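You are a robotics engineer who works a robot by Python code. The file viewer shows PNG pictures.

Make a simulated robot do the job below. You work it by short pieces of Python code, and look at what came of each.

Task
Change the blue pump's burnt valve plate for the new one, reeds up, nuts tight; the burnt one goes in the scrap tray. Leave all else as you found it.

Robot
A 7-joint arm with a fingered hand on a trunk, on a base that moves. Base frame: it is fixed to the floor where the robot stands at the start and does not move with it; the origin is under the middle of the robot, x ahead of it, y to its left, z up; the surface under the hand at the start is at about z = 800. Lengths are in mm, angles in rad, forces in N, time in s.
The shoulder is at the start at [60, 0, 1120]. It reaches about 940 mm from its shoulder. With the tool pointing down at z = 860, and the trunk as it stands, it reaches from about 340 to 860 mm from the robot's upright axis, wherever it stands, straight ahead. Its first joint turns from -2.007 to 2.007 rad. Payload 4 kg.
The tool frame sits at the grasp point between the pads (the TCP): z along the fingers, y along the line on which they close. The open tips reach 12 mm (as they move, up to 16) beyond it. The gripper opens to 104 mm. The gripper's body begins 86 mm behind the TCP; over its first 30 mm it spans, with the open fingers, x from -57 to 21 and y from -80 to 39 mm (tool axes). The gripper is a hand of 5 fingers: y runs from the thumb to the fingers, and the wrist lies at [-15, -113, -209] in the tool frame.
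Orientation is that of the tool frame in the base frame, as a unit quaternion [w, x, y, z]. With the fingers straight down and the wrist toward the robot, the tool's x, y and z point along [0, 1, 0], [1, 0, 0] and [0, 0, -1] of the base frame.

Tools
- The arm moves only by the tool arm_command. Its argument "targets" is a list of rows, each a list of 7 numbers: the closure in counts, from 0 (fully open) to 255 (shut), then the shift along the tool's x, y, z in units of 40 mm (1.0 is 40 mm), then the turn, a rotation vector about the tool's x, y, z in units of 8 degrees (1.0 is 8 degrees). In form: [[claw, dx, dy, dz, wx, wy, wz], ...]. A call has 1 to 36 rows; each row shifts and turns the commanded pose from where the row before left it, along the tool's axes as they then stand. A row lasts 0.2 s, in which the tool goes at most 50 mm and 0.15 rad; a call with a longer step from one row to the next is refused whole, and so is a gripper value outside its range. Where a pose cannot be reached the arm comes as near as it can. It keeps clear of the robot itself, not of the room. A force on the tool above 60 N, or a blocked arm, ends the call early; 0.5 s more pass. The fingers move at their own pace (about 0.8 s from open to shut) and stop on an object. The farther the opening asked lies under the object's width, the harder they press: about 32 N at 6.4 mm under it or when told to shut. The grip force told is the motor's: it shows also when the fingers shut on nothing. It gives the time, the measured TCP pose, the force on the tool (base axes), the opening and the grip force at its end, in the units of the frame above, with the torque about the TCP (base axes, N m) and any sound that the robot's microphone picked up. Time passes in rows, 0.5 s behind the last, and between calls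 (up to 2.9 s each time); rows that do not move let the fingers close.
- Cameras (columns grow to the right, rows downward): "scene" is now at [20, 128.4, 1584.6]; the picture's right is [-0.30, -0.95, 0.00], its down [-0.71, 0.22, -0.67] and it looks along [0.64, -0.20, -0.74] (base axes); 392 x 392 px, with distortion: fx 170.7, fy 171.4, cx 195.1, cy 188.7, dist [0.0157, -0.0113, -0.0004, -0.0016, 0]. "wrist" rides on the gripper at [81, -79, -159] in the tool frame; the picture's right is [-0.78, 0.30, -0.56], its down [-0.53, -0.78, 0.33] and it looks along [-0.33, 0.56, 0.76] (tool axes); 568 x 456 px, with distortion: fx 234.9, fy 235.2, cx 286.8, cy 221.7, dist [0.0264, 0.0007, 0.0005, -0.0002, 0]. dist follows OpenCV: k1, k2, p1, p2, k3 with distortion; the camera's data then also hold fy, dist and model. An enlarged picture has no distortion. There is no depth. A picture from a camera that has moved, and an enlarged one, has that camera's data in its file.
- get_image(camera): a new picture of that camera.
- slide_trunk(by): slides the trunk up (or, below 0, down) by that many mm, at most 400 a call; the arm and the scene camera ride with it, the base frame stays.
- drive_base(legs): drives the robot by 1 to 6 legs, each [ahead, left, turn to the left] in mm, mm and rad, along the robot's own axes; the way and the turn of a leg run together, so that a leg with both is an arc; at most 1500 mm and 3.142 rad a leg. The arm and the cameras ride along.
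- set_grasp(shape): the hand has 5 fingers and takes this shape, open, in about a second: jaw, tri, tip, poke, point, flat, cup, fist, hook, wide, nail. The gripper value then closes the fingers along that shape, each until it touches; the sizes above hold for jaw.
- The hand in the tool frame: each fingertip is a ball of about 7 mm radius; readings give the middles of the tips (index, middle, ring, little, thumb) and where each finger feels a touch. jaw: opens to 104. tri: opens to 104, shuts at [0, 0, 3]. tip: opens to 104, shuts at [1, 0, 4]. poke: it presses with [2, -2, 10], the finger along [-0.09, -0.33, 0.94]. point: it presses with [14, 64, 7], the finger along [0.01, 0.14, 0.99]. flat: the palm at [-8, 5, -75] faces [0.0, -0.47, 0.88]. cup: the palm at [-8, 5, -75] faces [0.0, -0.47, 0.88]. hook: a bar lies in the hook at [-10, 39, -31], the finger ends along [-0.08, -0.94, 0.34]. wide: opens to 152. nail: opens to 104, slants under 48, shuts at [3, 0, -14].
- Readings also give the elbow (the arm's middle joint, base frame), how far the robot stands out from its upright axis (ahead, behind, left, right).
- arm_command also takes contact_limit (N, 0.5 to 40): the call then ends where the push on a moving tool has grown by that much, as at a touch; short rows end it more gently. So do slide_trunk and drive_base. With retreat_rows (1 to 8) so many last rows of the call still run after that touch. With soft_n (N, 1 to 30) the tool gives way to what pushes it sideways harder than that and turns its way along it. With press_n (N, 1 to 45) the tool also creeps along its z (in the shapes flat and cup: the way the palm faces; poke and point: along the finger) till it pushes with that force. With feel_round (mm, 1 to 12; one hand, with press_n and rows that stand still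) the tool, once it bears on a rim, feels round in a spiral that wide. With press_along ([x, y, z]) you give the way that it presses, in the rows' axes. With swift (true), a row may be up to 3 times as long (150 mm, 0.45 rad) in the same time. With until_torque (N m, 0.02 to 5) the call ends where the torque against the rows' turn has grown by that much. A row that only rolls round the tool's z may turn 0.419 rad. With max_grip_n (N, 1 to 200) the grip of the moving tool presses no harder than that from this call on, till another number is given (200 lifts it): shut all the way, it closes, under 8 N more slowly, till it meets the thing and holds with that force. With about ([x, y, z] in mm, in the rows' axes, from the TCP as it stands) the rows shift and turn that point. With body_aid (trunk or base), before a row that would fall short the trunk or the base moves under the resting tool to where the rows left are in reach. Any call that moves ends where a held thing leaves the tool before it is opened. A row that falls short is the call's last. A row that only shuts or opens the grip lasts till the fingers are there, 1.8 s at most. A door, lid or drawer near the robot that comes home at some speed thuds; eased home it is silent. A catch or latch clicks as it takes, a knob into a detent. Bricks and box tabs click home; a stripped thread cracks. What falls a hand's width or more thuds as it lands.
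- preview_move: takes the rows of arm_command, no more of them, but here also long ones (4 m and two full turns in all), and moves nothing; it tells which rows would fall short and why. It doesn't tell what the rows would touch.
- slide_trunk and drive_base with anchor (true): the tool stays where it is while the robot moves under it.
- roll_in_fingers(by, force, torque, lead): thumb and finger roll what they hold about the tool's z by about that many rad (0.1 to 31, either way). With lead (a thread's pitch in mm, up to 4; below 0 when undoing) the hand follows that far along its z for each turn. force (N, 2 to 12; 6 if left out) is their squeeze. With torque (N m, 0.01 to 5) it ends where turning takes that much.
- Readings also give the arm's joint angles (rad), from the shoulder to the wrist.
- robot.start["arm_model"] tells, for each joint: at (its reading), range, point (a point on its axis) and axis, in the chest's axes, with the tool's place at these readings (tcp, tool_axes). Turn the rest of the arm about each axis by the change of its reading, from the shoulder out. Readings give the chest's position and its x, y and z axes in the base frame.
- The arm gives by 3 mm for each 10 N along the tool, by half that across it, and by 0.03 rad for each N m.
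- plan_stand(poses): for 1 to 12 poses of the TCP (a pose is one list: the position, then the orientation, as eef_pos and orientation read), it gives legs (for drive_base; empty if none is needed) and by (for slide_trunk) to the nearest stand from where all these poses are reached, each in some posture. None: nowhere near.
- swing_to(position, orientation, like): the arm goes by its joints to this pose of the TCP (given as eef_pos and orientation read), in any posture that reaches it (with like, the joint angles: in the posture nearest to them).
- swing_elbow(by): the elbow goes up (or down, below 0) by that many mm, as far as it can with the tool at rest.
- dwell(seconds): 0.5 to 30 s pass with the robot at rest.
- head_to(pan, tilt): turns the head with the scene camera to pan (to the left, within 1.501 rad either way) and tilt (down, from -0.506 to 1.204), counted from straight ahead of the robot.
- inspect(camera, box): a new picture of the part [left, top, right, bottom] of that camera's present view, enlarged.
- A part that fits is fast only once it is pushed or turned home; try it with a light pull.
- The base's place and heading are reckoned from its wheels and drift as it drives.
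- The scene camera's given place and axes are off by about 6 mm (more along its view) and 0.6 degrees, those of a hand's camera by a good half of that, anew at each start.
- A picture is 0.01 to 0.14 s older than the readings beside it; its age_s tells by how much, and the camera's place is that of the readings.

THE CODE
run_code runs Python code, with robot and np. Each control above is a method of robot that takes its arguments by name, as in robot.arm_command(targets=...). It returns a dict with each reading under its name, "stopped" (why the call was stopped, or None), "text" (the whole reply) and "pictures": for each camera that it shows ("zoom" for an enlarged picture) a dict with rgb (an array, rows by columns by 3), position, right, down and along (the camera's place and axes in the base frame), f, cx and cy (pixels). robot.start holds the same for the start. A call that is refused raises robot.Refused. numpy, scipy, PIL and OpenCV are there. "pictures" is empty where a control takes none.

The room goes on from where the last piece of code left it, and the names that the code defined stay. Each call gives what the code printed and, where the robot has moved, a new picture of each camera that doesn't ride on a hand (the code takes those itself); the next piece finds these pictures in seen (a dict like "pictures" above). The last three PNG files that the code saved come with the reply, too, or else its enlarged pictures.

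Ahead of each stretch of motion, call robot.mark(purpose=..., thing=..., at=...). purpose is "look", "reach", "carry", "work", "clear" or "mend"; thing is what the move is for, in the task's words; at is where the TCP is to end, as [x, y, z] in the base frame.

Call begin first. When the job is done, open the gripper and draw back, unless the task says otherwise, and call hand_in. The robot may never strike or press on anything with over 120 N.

Request:
begin()

```text
The code runs in /workdir/runs/start0.
clock: 0.0
eef_pos: [465.1, -145.5, 1126.0]
orientation: [0.0, 0.707, 0.707, -0.001]
contact_force: [0.1, 0.0, 0.0]
ft_torque: [0.01, -0.02, 0.01]
width: 103.6
grip_force: 0.1
shape: jaw
fingertips: [[6.6, 58.6, 2.9], [-11.4, 58.8, 4.3], [-28.3, 59.3, 0.7], [-43.2, 56.7, -18.5], [-0.1, -59.3, 1.3]]
joint angles: [0.517, 0.026, 0.012, 1.939, 0.499, 0.654, -0.826]
elbow: [66.4, -5.9, 1471.0]
trunk travel left (down, up): [-700.0, 290.0]
robot x, y, heading: [-1.2, 0.5, 0.002]
stands out: [541.0, 276.0, 276.0, 276.0]
chest position: [-0.1, 0.1, 1119.9]
chest axes: [[1.0, 0.0, -0.0007], [0.0, 1.0, -0.0003], [0.0007, 0.0003, 1.0]]
head pan, tilt: [-0.305, 0.84]
at 0 s; pictures: scene
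```

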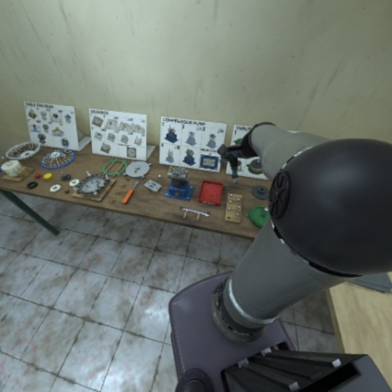

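```python
from PIL import Image
import json
print({k:v for k,v in robot.start.items() if k not in('pictures','text')})
def save(p,name,scale=1):
    im=Image.fromarray(p['rgb'])
    if scale!=1: im=im.resize((int(im.width*scale),int(im.height*scale)),Image.LANCZOS)
    im.save(name)
r=robot.inspect(camera='scene',box=[140,110,270,240]); z1=r['pictures']['zoom']; print(r['text'])
print({k:v for k,v in z1.items() if k!='rgb'}, z1['rgb'].shape)
save(z1,'a.png')
r=robot.inspect(camera='scene',box=[158,112,228,182]); z2=r['pictures']['zoom']; save(z2,'b.png')
r=robot.get_image(camera='wrist'); w=r['pictures']['wrist']; save(w,'c.png',2)
print({k:v for k,v in w.items() if k!='rgb'})
```

```text
{'stopped': None, 'clock': 0.0, 'eef_pos': [465.1, -145.5, 1126.0], 'orientation': [0.0, 0.707, 0.707, -0.001], 'contact_force': [0.1, 0.0, 0.0], 'ft_torque': [0.01, -0.02, 0.01], 'width': 103.6, 'grip_force': 0.1, 'shape': 'jaw', 'fingertips': [[6.6, 58.6, 2.9], [-11.4, 58.8, 4.3], [-28.3, 59.3, 0.7], [-43.2, 56.7, -18.5], [-0.1, -59.3, 1.3]], 'joint angles': [0.517, 0.026, 0.012, 1.939, 0.499, 0.654, -0.826], 'elbow': [66.4, -5.9, 1471.0], 'trunk travel left (down, up)': [-700.0, 290.0], 'robot x, y, heading': [-1.2, 0.5, 0.002], 'stands out': [541.0, 276.0, 276.0, 276.0], 'chest position': [-0.1, 0.1, 1119.9], 'chest axes': [[1.0, 0.0, -0.0007], [0.0, 1.0, -0.0003], [0.0007, 0.0003, 1.0]], 'head pan, tilt': [-0.305, 0.84], 'arm_model': {'at': [0.51749, 0.02653, 0.01152, 1.93976, 0.49899, 0.65432, -0.82484], 'range': [[-1.95477, 1.95477], [-0.31416, 2.70526], [-2.56563, 2.56563], [0.03491, 2.6529], [-2.86234, 2.86234], [-2.00713, 2.00713], [-3.00197, 3.00197]], 'point': [[59.2, -0.3, -99.8], [59.2, -0.3, 0.2], [61.5, -1.7, 105.1], [67.0, -5.0, 350.0], [157.4, -55.0, 307.0], [349.6, -161.4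, 215.4], [391.8, -161.4, 159.5]], 'axis': [[0.0007, 0.0003, -1.0], [0.4946, 0.8691, 0.0006], [0.0222, -0.0133, 0.9997], [0.4846, 0.8747, 0.0009], [0.8076, -0.447, -0.3847], [0.5863, 0.6785, 0.4425], [0.6023, 0.0002, -0.7983]], 'slides': [False, False, False, False, False, False, False], 'tcp': [463.2, -146.4, 6.2], 'tool_axes': [[0.0, 1.0, 0.0002], [1.0, 0.0, 0.0006], [0.0006, 0.0002, -1.0]]}}
3.02 times; it has an f, cx and cy of its own
{'position': array([  20. ,  128.4, 1584.6]), 'right': array([-3.010e-01, -9.536e-01,  5.000e-04]), 'down': array([-0.7105,  0.2239, -0.6671]), 'along': array([ 0.6361, -0.2011, -0.7449]), 'f': 515.5, 'cx': 165.8, 'cy': 236.8, 'age_s': 0.099} (392, 392, 3)
{'position': array([ 386.1,  -65.2, 1284.8]), 'right': array([ 0.2971, -0.7753,  0.5573]), 'down': array([-0.7766, -0.5358, -0.3313]), 'along': array([ 0.5554, -0.3344, -0.7613]), 'f': 234.9, 'cx': 286.8, 'cy': 221.7, 'fy': 235.2, 'dist': array([ 0.0264,  0.0007,  0.0005, -0.0002,  0.    ]), 'model': 'radial', 'age_s': 0.08}
at 0 s; pictures: a.png, b.png, c.png
```

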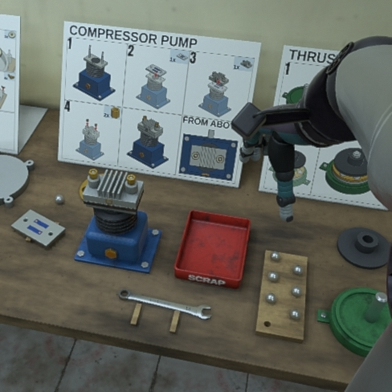

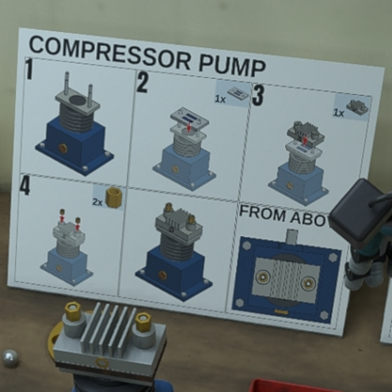

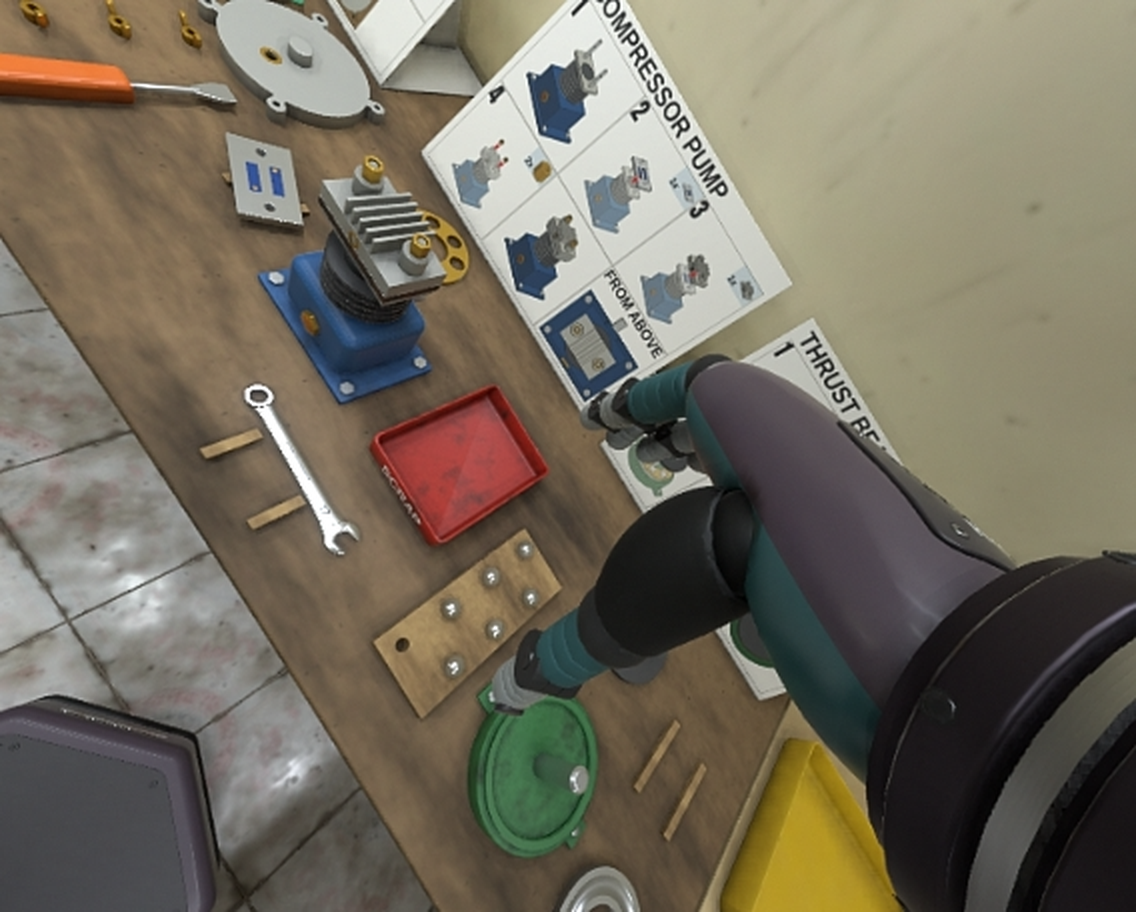

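```python
S={}
def insp(cam,box,name=None,scale=2):
    r=robot.inspect(camera=cam,box=box); p=r['pictures']['zoom']
    if name: 
        S[name]=p; save(p,name+'.png',scale)
    return p
S['w0']=w
insp('wrist',[145,62,245,152],'w0_pump')
insp('wrist',[95,55,170,125],'w0_plate')
insp('wrist',[90,180,200,290],'w0_span')
```

```text
at 0 s; pictures: w0_pump.png, w0_plate.png, w0_span.png
```

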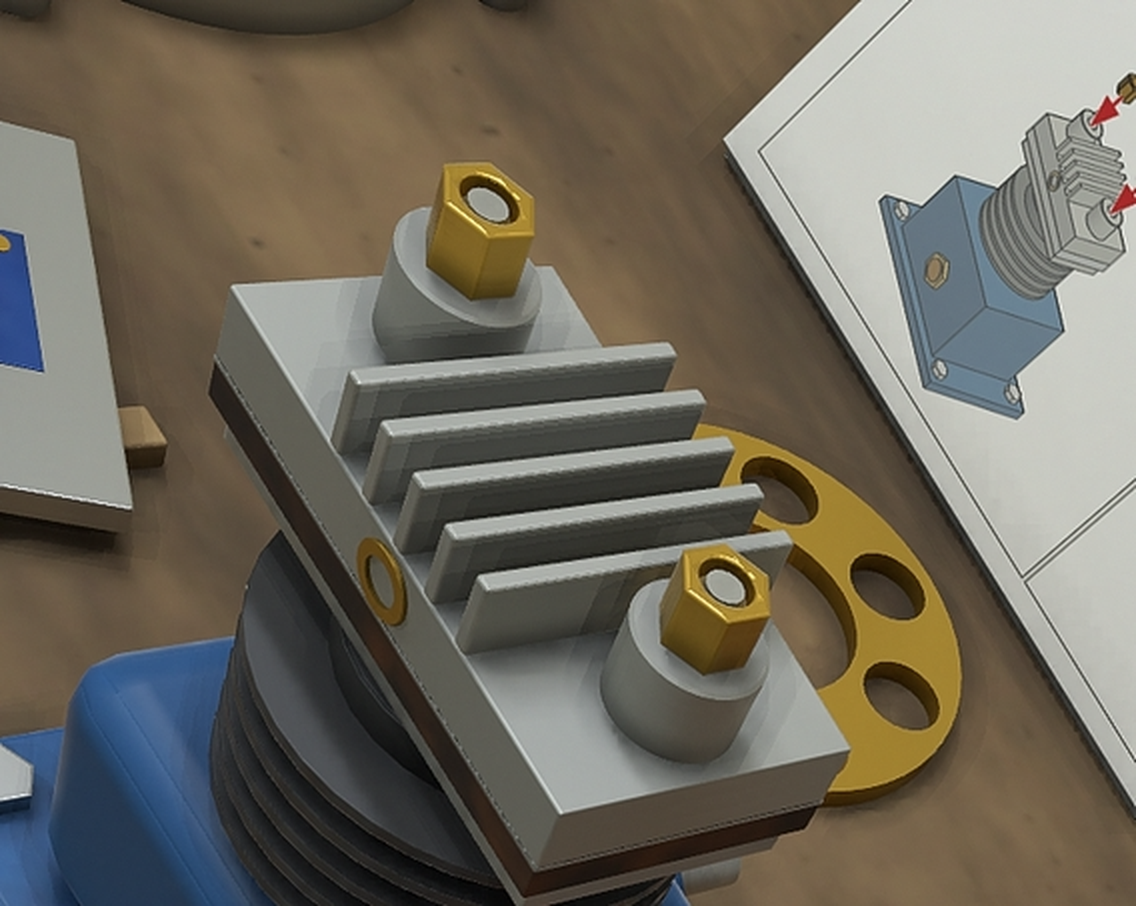

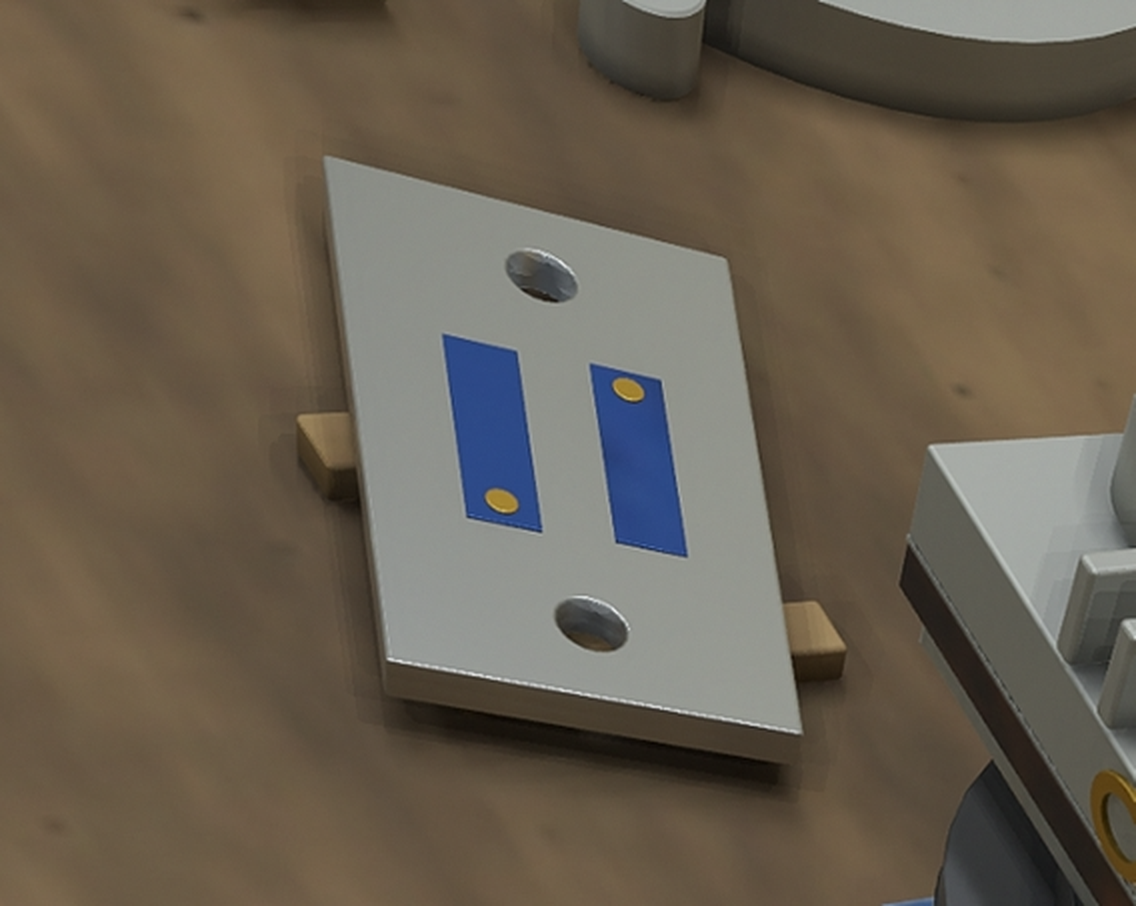

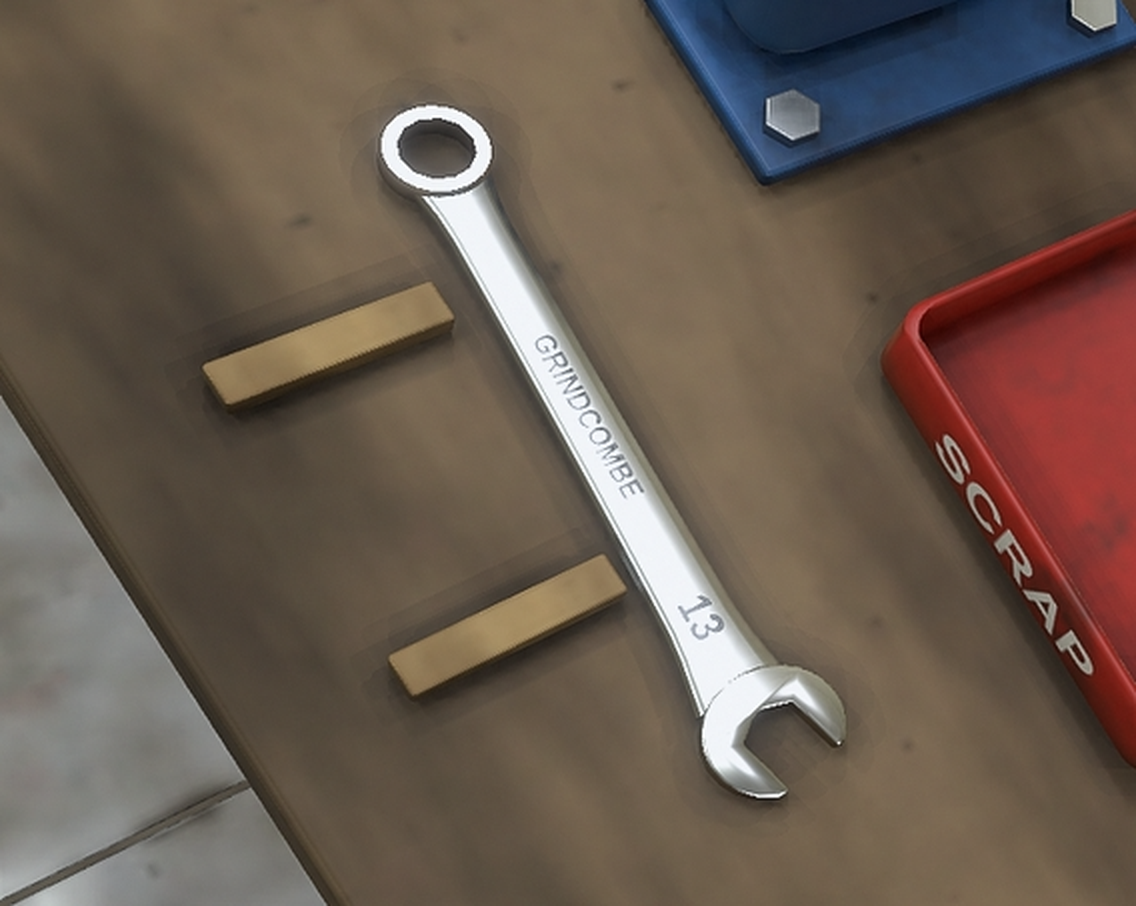

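```python
insp('scene',[150,155,210,215],'s0_pump')
insp('scene',[135,165,200,230],'s0_plate')
insp('wrist',[210,0,400,200],'w0_board')
```

```text
at 0 s; pictures: s0_pump.png, s0_plate.png, w0_board.png
```

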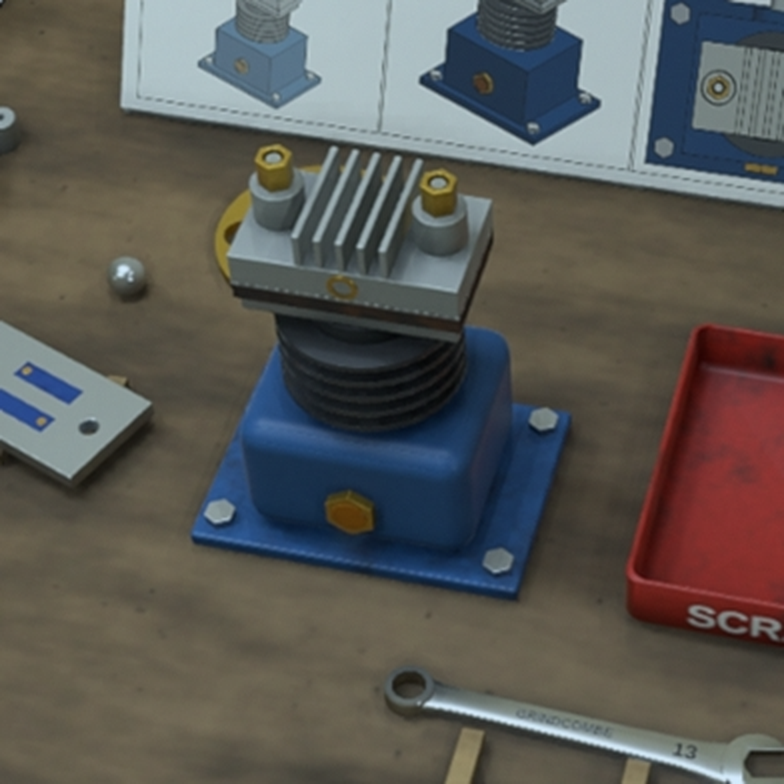

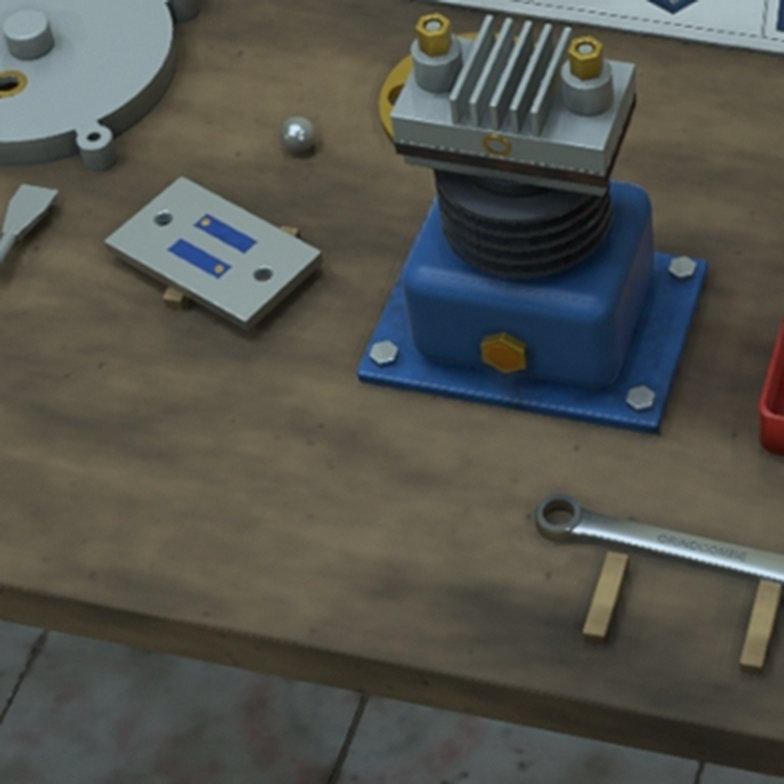

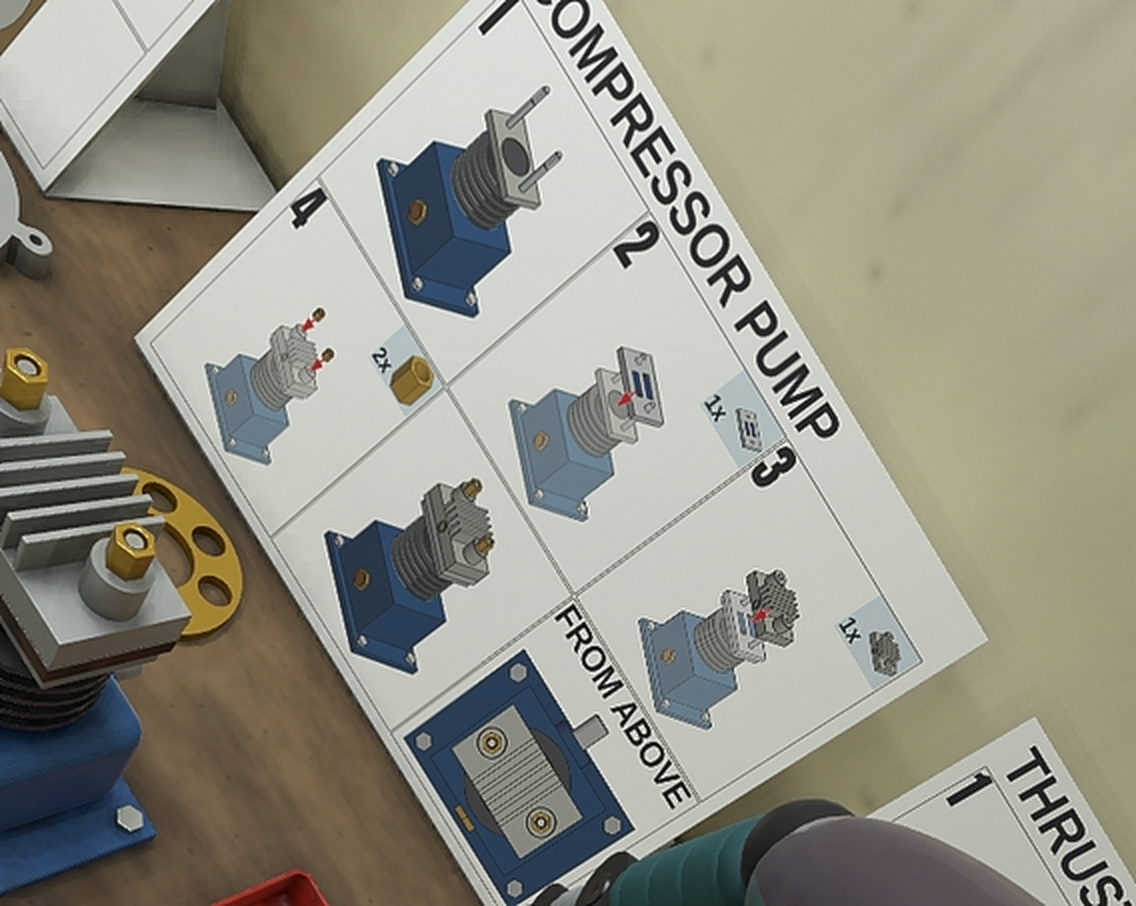

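```python
import cv2
from scipy.spatial.transform import Rotation as Rot
np.set_printoptions(precision=2,suppress=True,linewidth=150)
def ray(p,u,v,scale=2):
    # u,v in the saved (scaled) picture
    u=(u+0.5)/scale-0.5; v=(v+0.5)/scale-0.5
    if p.get('dist') is not None:
        K=np.array([[p['f'],0,p['cx']],[0,p.get('fy',p['f']),p['cy']],[0,0,1]])
        x,y=cv2.undistortPoints(np.array([[[u,v]]],float),K,np.array(p['dist'],float))[0,0]
    else:
        x=(u-p['cx'])/p['f']; y=(v-p['cy'])/p['f']
    d=x*np.array(p['right'])+y*np.array(p['down'])+np.array(p['along'])
    return np.array(p['position'],float), d/np.linalg.norm(d)
def onz(p,u,v,z,scale=2):
    o,d=ray(p,u,v,scale); return o+d*(z-o[2])/d[2]
def tri(*obs):
    A=np.zeros((3,3));b=np.zeros(3);rs=[]
    for p,u,v in obs:
        o,d=ray(p,u,v); M=np.eye(3)-np.outer(d,d); A+=M;b+=M@o; rs.append((o,M))
    X=np.linalg.solve(A,b)
    return X,[round(float(np.linalg.norm(M@(X-o))),2) for o,M in rs]
def proj(p,X,scale=2):
    X=np.atleast_2d(X)-np.array(p['position'])
    x=X@np.array(p['right']);y=X@np.array(p['down']);z=X@np.array(p['along'])
    x=x/z;y=y/z
    if p.get('dist') is not None:
        k1,k2,p1,p2,k3=p['dist'];r2=x*x+y*y;k=1+k1*r2+k2*r2*r2+k3*r2**3
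        x,y=x*k+2*p1*x*y+p2*(r2+2*x*x), y*k+p1*(r2+2*y*y)+2*p2*x*y
    u=x*p['f']+p['cx'];v=y*p.get('fy',p['f'])+p['cy']
    return np.stack([(u+0.5)*scale-0.5,(v+0.5)*scale-0.5],-1)
for k in S: print(k,{a:b for a,b in S[k].items() if a!='rgb'},S[k]['rgb'].shape)
print('nutL',tri((S['w0_pump'],488,198),(S['s0_pump'],273,156)))
print('nutR',tri((S['w0_pump'],726,581),(S['s0_pump'],438,182)))
print('head FL',tri((S['w0_pump'],232,286),(S['s0_pump'],229,257)))
print('head FR',tri((S['w0_pump'],562,813),(S['s0_pump'],459,290)))
print('head BR',tri((S['w0_pump'],849,748),(S['s0_pump'],492,200)))
print('ring',tri((S['w0_span'],436,147),(S['s0_pump'],409,684)))
print('boltFR',tri((S['w0_span'],792,114),(S['s0_pump'],498,559)))
print('plate h1',tri((S['w0_plate'],541,275),(S['s0_plate'],163,217)))
print('plate h2',tri((S['w0_plate'],592,623),(S['s0_plate'],263,273)))
print('plate c1',tri((S['w0_plate'],325,156),(S['s0_plate'],106,241)))
print('plate c2',tri((S['w0_plate'],727,259),(S['s0_plate'],183,177)))
print('plate c3',tri((S['w0_plate'],802,733),(S['s0_plate'],321,254)))
print('plate c4',tri((S['w0_plate'],387,658),(S['s0_plate'],244,322)))
print('stick1',tri((S['w0_span'],204,367),(S['s0_plate'],584,633)),tri((S['w0_span'],431,282),(S['s0_plate'],611,552)))
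```

```text
w0 {'position': array([ 386.1,  -65.2, 1284.8]), 'right': array([ 0.3 , -0.78,  0.56]), 'down': array([-0.78, -0.54, -0.33]), 'along': array([ 0.56, -0.33, -0.76]), 'f': 234.9, 'cx': 286.8, 'cy': 221.7, 'fy': 235.2, 'dist': array([ 0.03,  0.  ,  0.  , -0.  ,  0.  ]), 'model': 'radial', 'age_s': 0.08} (456, 568, 3)
w0_pump {'position': array([ 386.1,  -65.2, 1284.8]), 'right': array([ 0.3 , -0.78,  0.56]), 'down': array([-0.78, -0.54, -0.33]), 'along': array([ 0.56, -0.33, -0.76]), 'f': 1199.3, 'cx': 746.9, 'cy': 804.4, 'age_s': 0.08} (453, 568, 3)
w0_plate {'position': array([ 386.1,  -65.2, 1284.8]), 'right': array([ 0.3 , -0.78,  0.56]), 'down': array([-0.78, -0.54, -0.33]), 'along': array([ 0.56, -0.33, -0.76]), 'f': 1546.5, 'cx': 1278.9, 'cy': 1076.1, 'age_s': 0.08} (453, 568, 3)
w0_span {'position': array([ 386.1,  -65.2, 1284.8]), 'right': array([ 0.3 , -0.78,  0.56]), 'down': array([-0.78, -0.54, -0.33]), 'along': array([ 0.56, -0.33, -0.76]), 'f': 974.3, 'cx': 863.4, 'cy': 171.9, 'age_s': 0.08} (453, 568, 3)
s0_pump {'position': array([  20. ,  128.4, 1584.6]), 'right': array([-0.3 , -0.95,  0.  ]), 'down': array([-0.71,  0.22, -0.67]), 'along': array([ 0.64, -0.2 , -0.74]), 'f': 1118.6, 'cx': 294.5, 'cy': 219.9, 'age_s': 0.099} (392, 392, 3)
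s0_plate {'position': array([  20. ,  128.4, 1584.6]), 'right': array([-0.3 , -0.95,  0.  ]), 'down': array([-0.71,  0.22, -0.67]), 'along': array([ 0.64, -0.2 , -0.74]), 'f': 1032.6, 'cx': 362.3, 'cy': 143.0, 'age_s': 0.099} (392, 392, 3)
w0_board {'position': array([ 386.1,  -65.2, 1284.8]), 'right': array([ 0.3 , -0.78,  0.56]), 'down': array([-0.78, -0.54, -0.33]), 'along': array([ 0.56, -0.33, -0.76]), 'f': 545.3, 'cx': 242.1, 'cy': 503.0, 'age_s': 0.08} (453, 568, 3)
nutL (array([703.53,  44.32, 998.2 ]), [0.34, 0.34])
nutR (array([669.11, -14.  , 998.81]), [0.96, 0.96])
head FL (array([687.69,  69.51, 965.53]), [1.07, 1.07])
head FR (array([639.67, -12.81, 967.62]), [1.18, 1.18])
head BR (array([684.15, -39.13, 969.97]), [1.27, 1.27])
ring (array([574.03,  34.79, 809.79]), [1.63, 1.63])
boltFR (array([623.54, -18.57, 815.84]), [1.89, 1.89])
plate h1 (array([800.77, 182.02, 824.61]), [0.3, 0.3])
plate h2 (array([749.2 , 139.76, 823.07]), [0.86, 0.86])
plate c1 (array([794.12, 211.77, 823.6 ]), [0.71, 0.71])
plate c2 (array([827.18, 168.55, 825.03]), [1.01, 1.01])
plate c3 (array([756.22, 110.09, 821.19]), [1.69, 1.69])
plate c4 (array([723.4 , 153.94, 819.45]), [1.12, 1.12])
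stick1 (array([510.66,  39.82, 804.4 ]), [1.52, 1.52]) (array([547.45,  17.77, 806.96]), [2.17, 2.17])
at 0 s; pictures: none, as the robot has not moved
```

```python
w0=S['w0']
n=np.array([np.cos(np.radians(-30.6)),np.sin(np.radians(-30.6)),0]); t=np.array([-n[1],n[0],0])
def nt(X): return np.array([X@n,X@t,X[2]])
for nm,(u,v) in dict(edge1=(0,235),edge2=(445,905),boardL=(423,152),boardR=(580,410),trayFL=(372,443),trayFR=(435,545),trayBL=(497,388),trayBR=(548,470),ballboard=(420,715),ballboard2=(375,642),screwtip=(235,100)).items():
    X=onz(w0,u,v,803 if 'tray' not in nm else 820); print(nm,X,nt(X))
print('board top right',nt(tri((w0,791,285),(z1,262*2,42*2))[0]))
for k,X in dict(nutL=[703.53,44.32,998.2],nutR=[669.11,-14.,998.81],ring=[574.03,34.79,809.79],plate=[775,161,823]).items(): print(k,nt(np.array(X)))
insp('wrist',[275,170,375,250],'w0_fing')
insp('wrist',[230,290,330,370],'w0_thumb')
insp('scene',[0,90,200,290],'s0_left')
```

```text
edge1 [589.98 238.56 803.  ] [386.38 505.66 803.  ]
edge2 [ 282.2  -315.93  803.  ] [ 403.72 -128.28  803.  ]
boardL [1000.38   92.38  803.  ] [814.04 588.75 803.  ]
boardR [ 791.83 -266.73  803.  ] [817.33 173.49 803.  ]
trayFL [586.04 -65.9  820.  ] [537.97 241.59 820.  ]
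trayFR [ 526.75 -168.01  820.  ] [538.92 123.53 820.  ]
trayBL [ 728.36 -147.31  820.  ] [701.92 243.97 820.  ]
trayBR [ 670.4  -249.29  820.  ] [703.94 126.69 820.  ]
ballboard [ 393.39 -230.65  803.  ] [456.02   1.73 803.  ]
ballboard2 [ 431.61 -164.02  803.  ] [455.    78.52 803.  ]
screwtip [858.99 246.02 803.  ] [614.13 649.02 803.  ]
board top right [ 980.92  161.32 1059.91]
nutL [583.   396.27 998.2 ]
nutR [583.06 328.55 998.81]
ring [476.38 322.15 809.79]
plate [585.12 533.09 823.  ]
at 0 s; pictures: w0_fing.png, w0_thumb.png, s0_left.png
```

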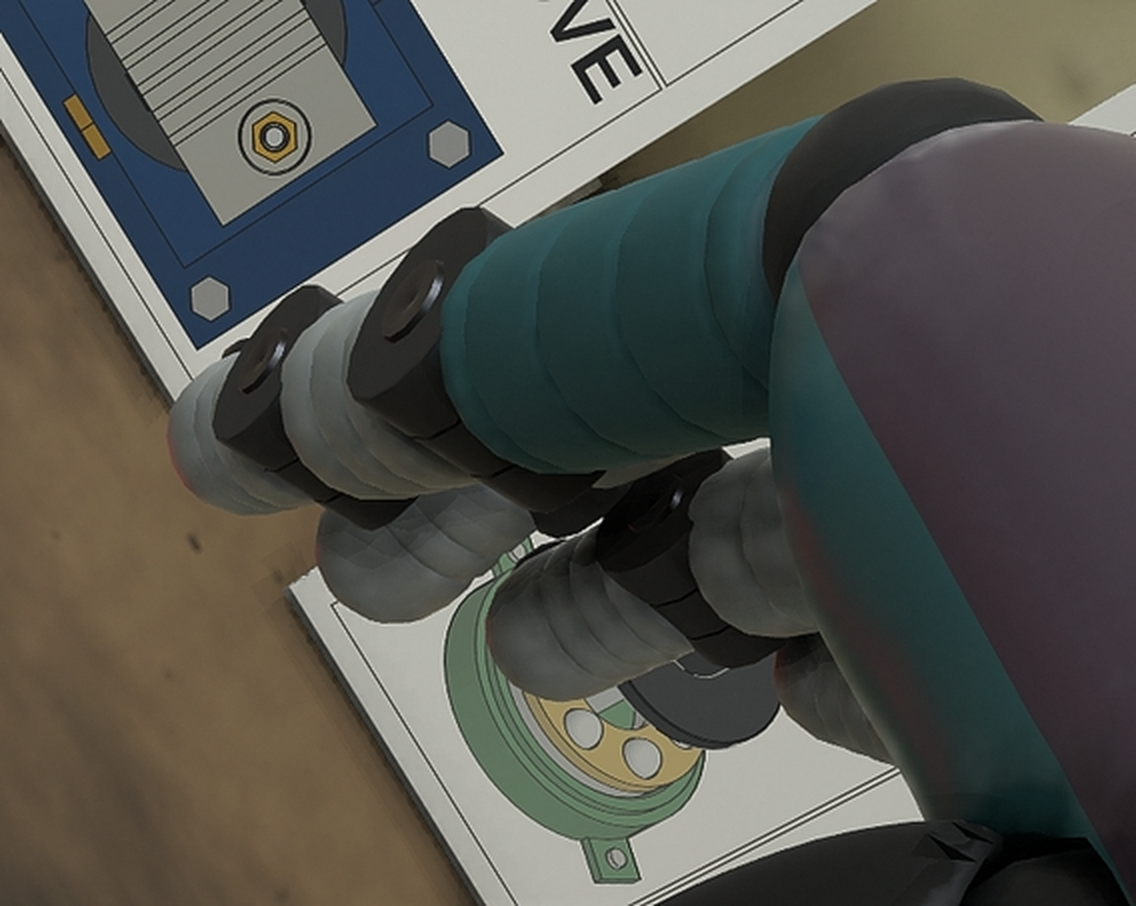

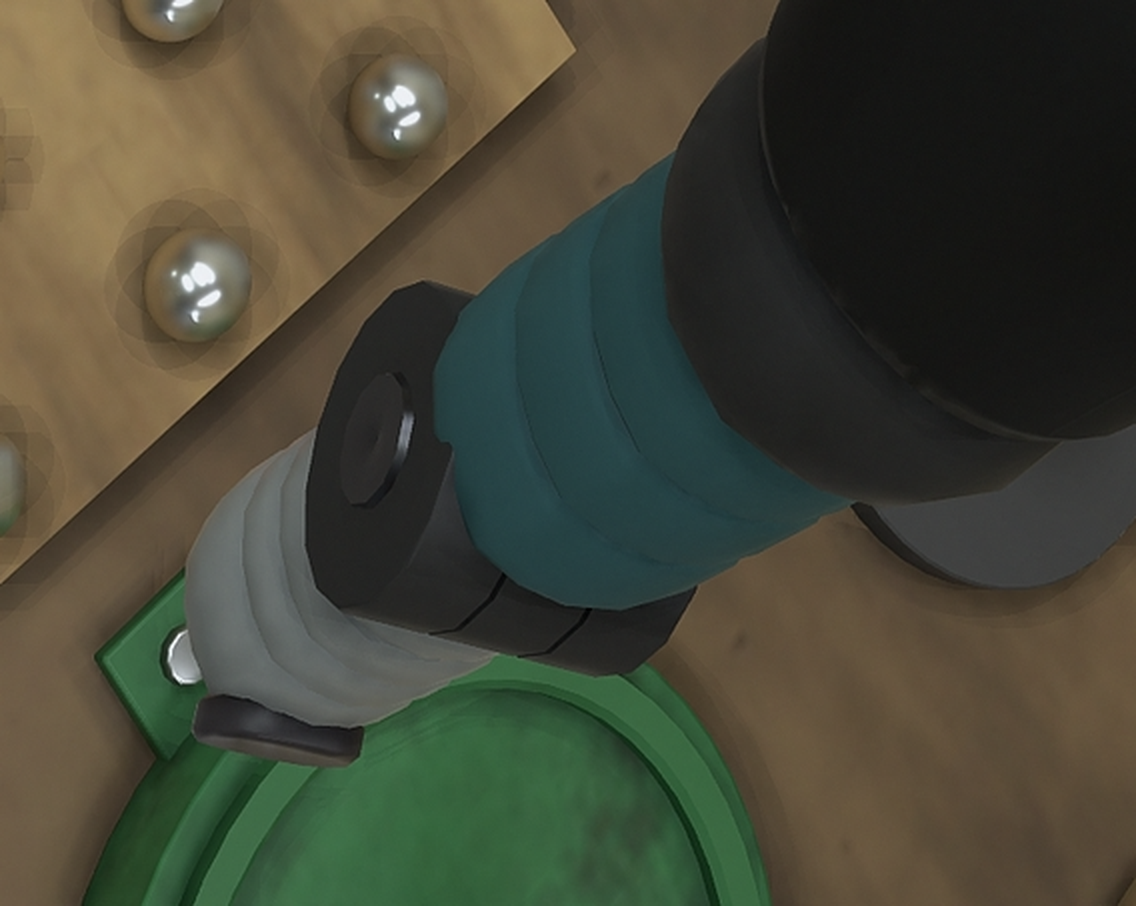

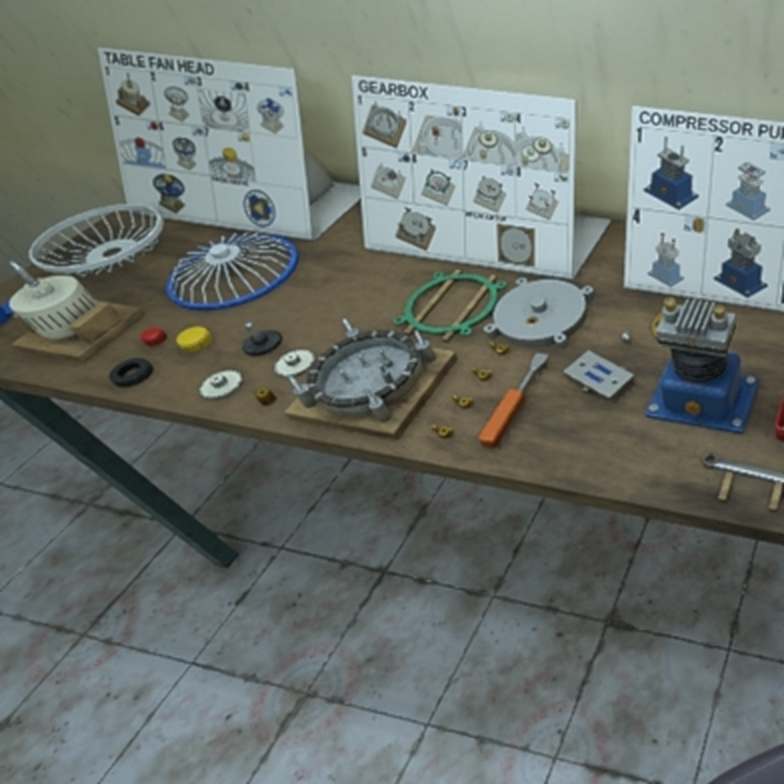

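```python
AM=robot.start['arm_model']
q0=np.array(AM['at']); RNG=np.array(AM['range']); PT=np.array(AM['point']); AX=np.array(AM['axis']); AX/=np.linalg.norm(AX,axis=1)[:,None]
T0=np.array(AM['tcp']); R0=np.array(AM['tool_axes']).T
def fk(q):
    R=np.eye(3);p=np.zeros(3);pts=[];axs=[]
    for i in range(7):
        pts.append(R@PT[i]+p);axs.append(R@AX[i])
        Ri=Rot.from_rotvec(AX[i]*(q[i]-q0[i])).as_matrix()
        p=p+R@(PT[i]-Ri@PT[i]);R=R@Ri
    return R@T0+p,R@R0,np.array(pts),np.array(axs)
def Rdown(yh):
    a=np.radians(yh); y=np.array([np.cos(a),np.sin(a),0]); z=np.array([0,0,-1.]); return np.stack([np.cross(y,z),y,z],1)
def ik(P,R,q,it=60,w=0.05):
    q=q.copy(); mid=RNG.mean(1); half=(RNG[:,1]-RNG[:,0])/2
    for k in range(it):
        p,Rr,pts,axs=fk(q)
        e=np.r_[(P-p)/300,Rot.from_matrix(R@Rr.T).as_rotvec()]
        J=np.r_[np.cross(axs,p-pts).T/300,axs.T]
        Ji=J.T@np.linalg.inv(J@J.T+1e-3*np.eye(6))
        g=-w*((q-mid)/half)**5 if k<it-10 else np.zeros(7)
        dq=Ji@e+(np.eye(7)-Ji@J)@g
        m=np.abs(dq).max()
        if m>0.3:dq*=0.3/m
        q=np.clip(q+dq,RNG[:,0],RNG[:,1])
    p,Rr,pts,axs=fk(q)
    return q,np.linalg.norm(P-p),pts
for (x,y) in [(560,0),(560,-120),(520,80)]:
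  for z in (-120,-310):
    print('pos',x,y,z)
    q=q0.copy()
    for yh in (45,20,0,-30,-60,-90):
        q,e,pts=ik(np.array([x,y,z],float),Rdown(yh),q0)
        print('  ',yh,q,round(e,1),pts[3])
```

```text
pos 560 0 -120
   45 [ 0.4   0.51  0.24  1.75  0.72  0.65 -1.52] 0.0 [216.53 -66.11 305.75]
   20 [ 0.32  0.42  0.23  1.88  0.63  0.33 -1.04] 0.0 [195.04 -45.73 319.46]
   0 [ 0.02  0.38 -0.02  1.93  0.16  0.19 -0.18] 0.0 [188.49  -3.33 325.33]
   -30 [-0.39  0.42 -0.34  1.9  -0.66  0.38  1.2 ] 0.0 [191.07  54.45 319.65]
   -60 [-0.26  0.5  -0.06  1.75 -0.81  0.85  1.79] 0.0 [221.02  42.46 307.47]
   -90 [-0.22  0.63  0.01  1.52 -0.67  1.24  2.11] 0.0 [261.11  45.59 282.26]
pos 560 0 -310
   45 [ 0.55  0.99  0.44  1.74  0.92  0.27 -2.01] 0.0 [ 309.21 -152.02  192.34]
   20 [ 0.73  1.08  0.74  1.87  0.81 -0.25 -1.67] 0.0 [ 289.67 -205.73  164.92]
   0 [ 0.48  0.96  0.53  1.92  0.66 -0.41 -1.  ] 0.0 [ 313.58 -132.44  200.88]
   -30 [-0.47  0.94 -0.44  1.89  0.76 -0.15  0.03] 0.0 [310.49 128.45 206.85]
   -60 [-0.82  1.16 -0.82  1.74  0.28  0.34  1.23] 0.0 [279.06 234.05 138.64]
   -90 [-0.58  1.1  -0.52  1.51 -0.23  0.8   2.03] 0.0 [319.07 170.81 160.25]
pos 560 -120 -120
   45 [ 0.57  0.59  0.16  1.6   0.71  0.86 -1.68] 0.0 [ 223.95 -105.7   290.36]
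   20 [ 0.52  0.49  0.14  1.77  0.78  0.53 -1.37] 0.0 [201.92 -81.84 309.11]
   0 [ 0.43  0.43  0.11  1.86  0.58  0.29 -0.85] 0.0 [192.35 -60.88 318.07]
   -30 [-0.15  0.44 -0.42  1.88 -0.14  0.24  0.48] 0.0 [207.12  22.5  316.48]
   -60 [-0.25  0.51 -0.4   1.78 -0.62  0.59  1.44] 0.0 [224.63  41.98 305.61]
   -90 [-0.14  0.61 -0.22  1.57 -0.62  1.03  1.88] 0.0 [258.15  28.5  286.59]
pos 560 -120 -310
   45 [ 0.66  1.01  0.28  1.59  0.82  0.53 -2.03] 0.0 [ 293.26 -181.41  186.92]
   20 [ 0.83  1.02  0.54  1.76  1.01  0.07 -1.96] 0.0 [ 260.3  -220.11  183.76]
   0 [ 0.88  1.05  0.68  1.85  0.76 -0.29 -1.46] 0.0 [ 253.37 -234.09  173.68]
   -30 [ 0.18  0.88 -0.01  1.87  0.71 -0.3  -0.41] 0.0 [324.55 -48.71 223.09]
   -60 [-0.54  1.15 -0.81  1.77  0.62  0.18  0.68] 0.0 [332.24 164.59 144.02]
   -90 [-0.52  1.2  -0.79  1.57  0.14  0.62  1.59] 0.0 [341.34 162.09 128.47]
pos 520 80 -120
   45 [ 0.28  0.4   0.3   1.92  0.77  0.49 -1.44] 0.0 [190.69 -38.29 322.23]
   20 [ 0.14  0.33  0.25  2.02  0.46  0.2  -0.7 ] 0.0 [169.95 -16.26 331.74]
   0 [-0.34  0.31 -0.18  2.05 -0.37  0.17  0.53] 0.0 [158.22  34.85 333.96]
   -30 [-0.25  0.35  0.1   1.97 -1.01  0.61  1.66] 0.0 [176.74  29.67 328.41]
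   -60 [-0.19  0.48  0.27  1.8  -0.93  1.05  2.04] 0.0 [217.95  30.94 310.45]
   -90 [-0.24  0.61  0.23  1.57 -0.72  1.37  2.32] 0.0 [254.82  48.31 286.21]
pos 520 80 -310
   45 [ 0.62  1.06  0.73  1.91  1.08 -0.06 -2.19] 0.0 [ 307.09 -179.15  170.53]
   20 [ 0.59  1.07  0.78  2.01  0.66 -0.45 -1.38] 0.0 [ 314.33 -170.87  168.31]
   0 [ 0.18  0.89  0.42  2.04  0.66 -0.52 -0.72] 0.0 [326.83 -49.45 220.18]
   -30 [-0.89  1.01 -0.65  1.96  0.7  -0.05  0.4 ] 0.0 [246.1  228.46 187.73]
   -60 [-0.92  1.05 -0.65  1.79 -0.22  0.43  1.8 ] 0.0 [244.16 241.19 173.13]
   -90 [-0.56  1.01 -0.21  1.56 -0.51  0.93  2.37] 0.0 [309.39 157.42 187.17]
at 0 s; pictures: none, as the robot has not moved
```

```python
LOG=[]
def show(r,extra=()):
    global last
    last=r; LOG.append({k:v for k,v in r.items() if k!='pictures'})
    keys=['stopped','clock','eef_pos','orientation','contact_force','ft_torque','width','grip_force']+list(extra)
    print({k:r.get(k) for k in keys})
robot.mark(purpose='reach',thing='spanner',at=[567,27,1126])
r=robot.drive_base(legs=[[102,172,0]]); last=r; print(r['text'])
def insp(cam,box,name=None,scale=2):
    r=robot.inspect(camera=cam,box=[int(b) for b in box]); p=r['pictures']['zoom']; p['tcp']=np.array(last['eef_pos']); p['quat']=last['orientation']
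    if name: 
        S[name]=p; save(p,name+'.png',scale)
    return p
def img(name,cam='wrist'):
    r=robot.get_image(camera=cam); p=r['pictures'][cam]; p['tcp']=np.array(last['eef_pos']); p['quat']=last['orientation']; S[name]=p; save(p,name+'.png',2); return p
w1=img('w1')
print(robot.get_image(camera='wrist').keys())
```

```text
clock: 2.0
eef_pos: [567.0, 20.2, 1126.2]
orientation: [0.0, 0.708, 0.707, -0.001]
contact_force: [-0.1, -0.4, 0.1]
ft_torque: [-0.03, -0.04, -0.04]
width: 103.6
grip_force: 0.1
shape: jaw
fingertips: [[6.6, 58.6, 2.9], [-11.4, 58.8, 4.3], [-28.3, 59.3, 0.7], [-43.2, 56.7, -18.5], [-0.1, -59.3, 1.3]]
joint angles: [0.517, 0.026, 0.012, 1.939, 0.497, 0.654, -0.824]
elbow: [170.1, 161.9, 1471.5]
trunk travel left (down, up): [-700.0, 290.0]
robot x, y, heading: [101.0, 168.6, -0.002]
stands out: [541.0, 276.0, 276.0, 276.0]
chest position: [103.3, 166.3, 1120.5]
chest axes: [[1.0, -0.0023, -0.0008], [0.0023, 1.0, -0.0004], [0.0008, 0.0004, 1.0]]
head pan, tilt: [-0.305, 0.84]
dict_keys(['stopped', 'text', 'taken', 'pictures'])
at 2 s; pictures: scene, w1.png
```

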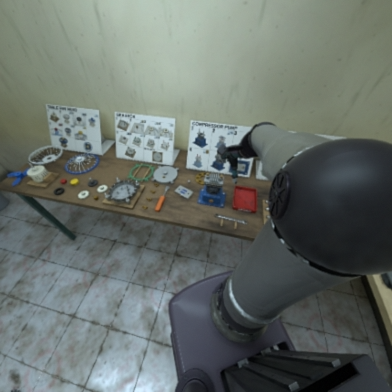

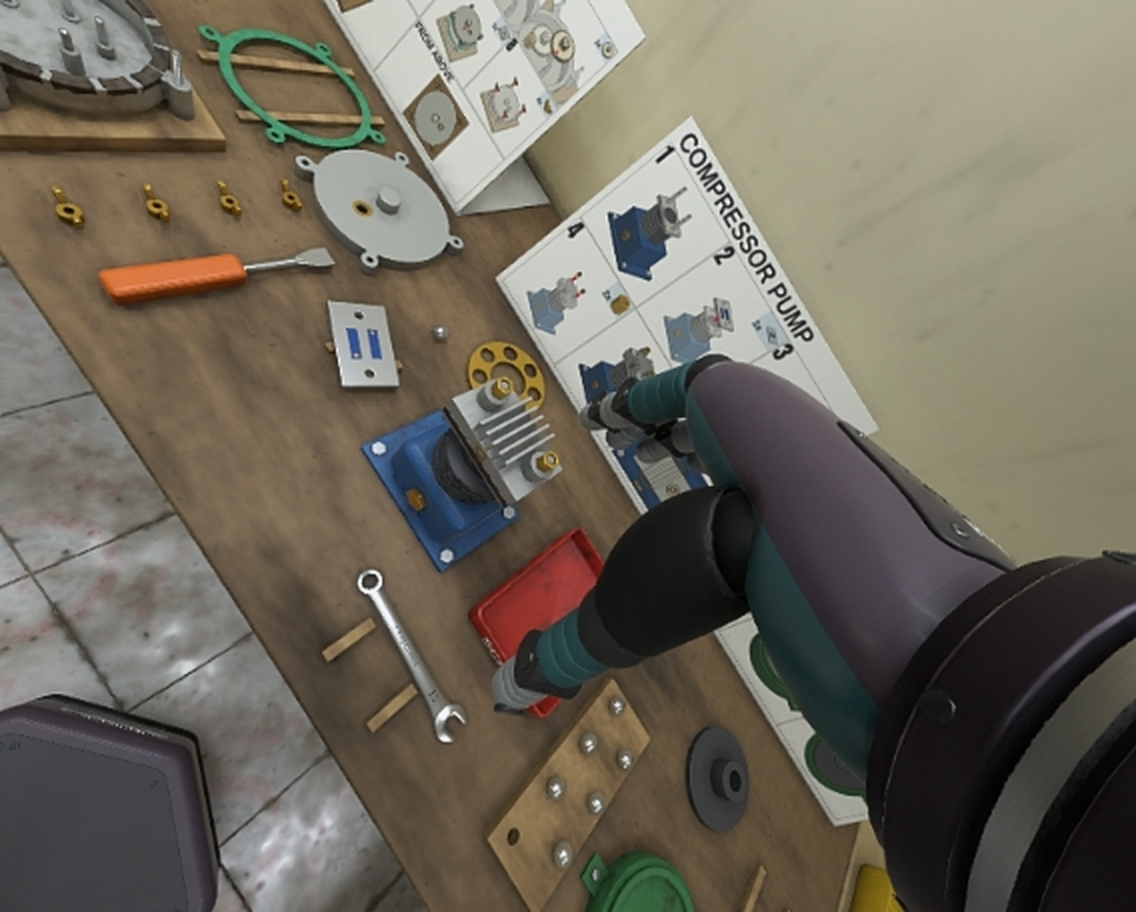

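```python
insp('wrist',[205,180,305,260],'w1_pump')
insp('wrist',[135,135,235,215],'w1_plate')
insp('wrist',[140,275,265,380],'w1_span')
```

```text
at 2 s; pictures: w1_pump.png, w1_plate.png, w1_span.png
```

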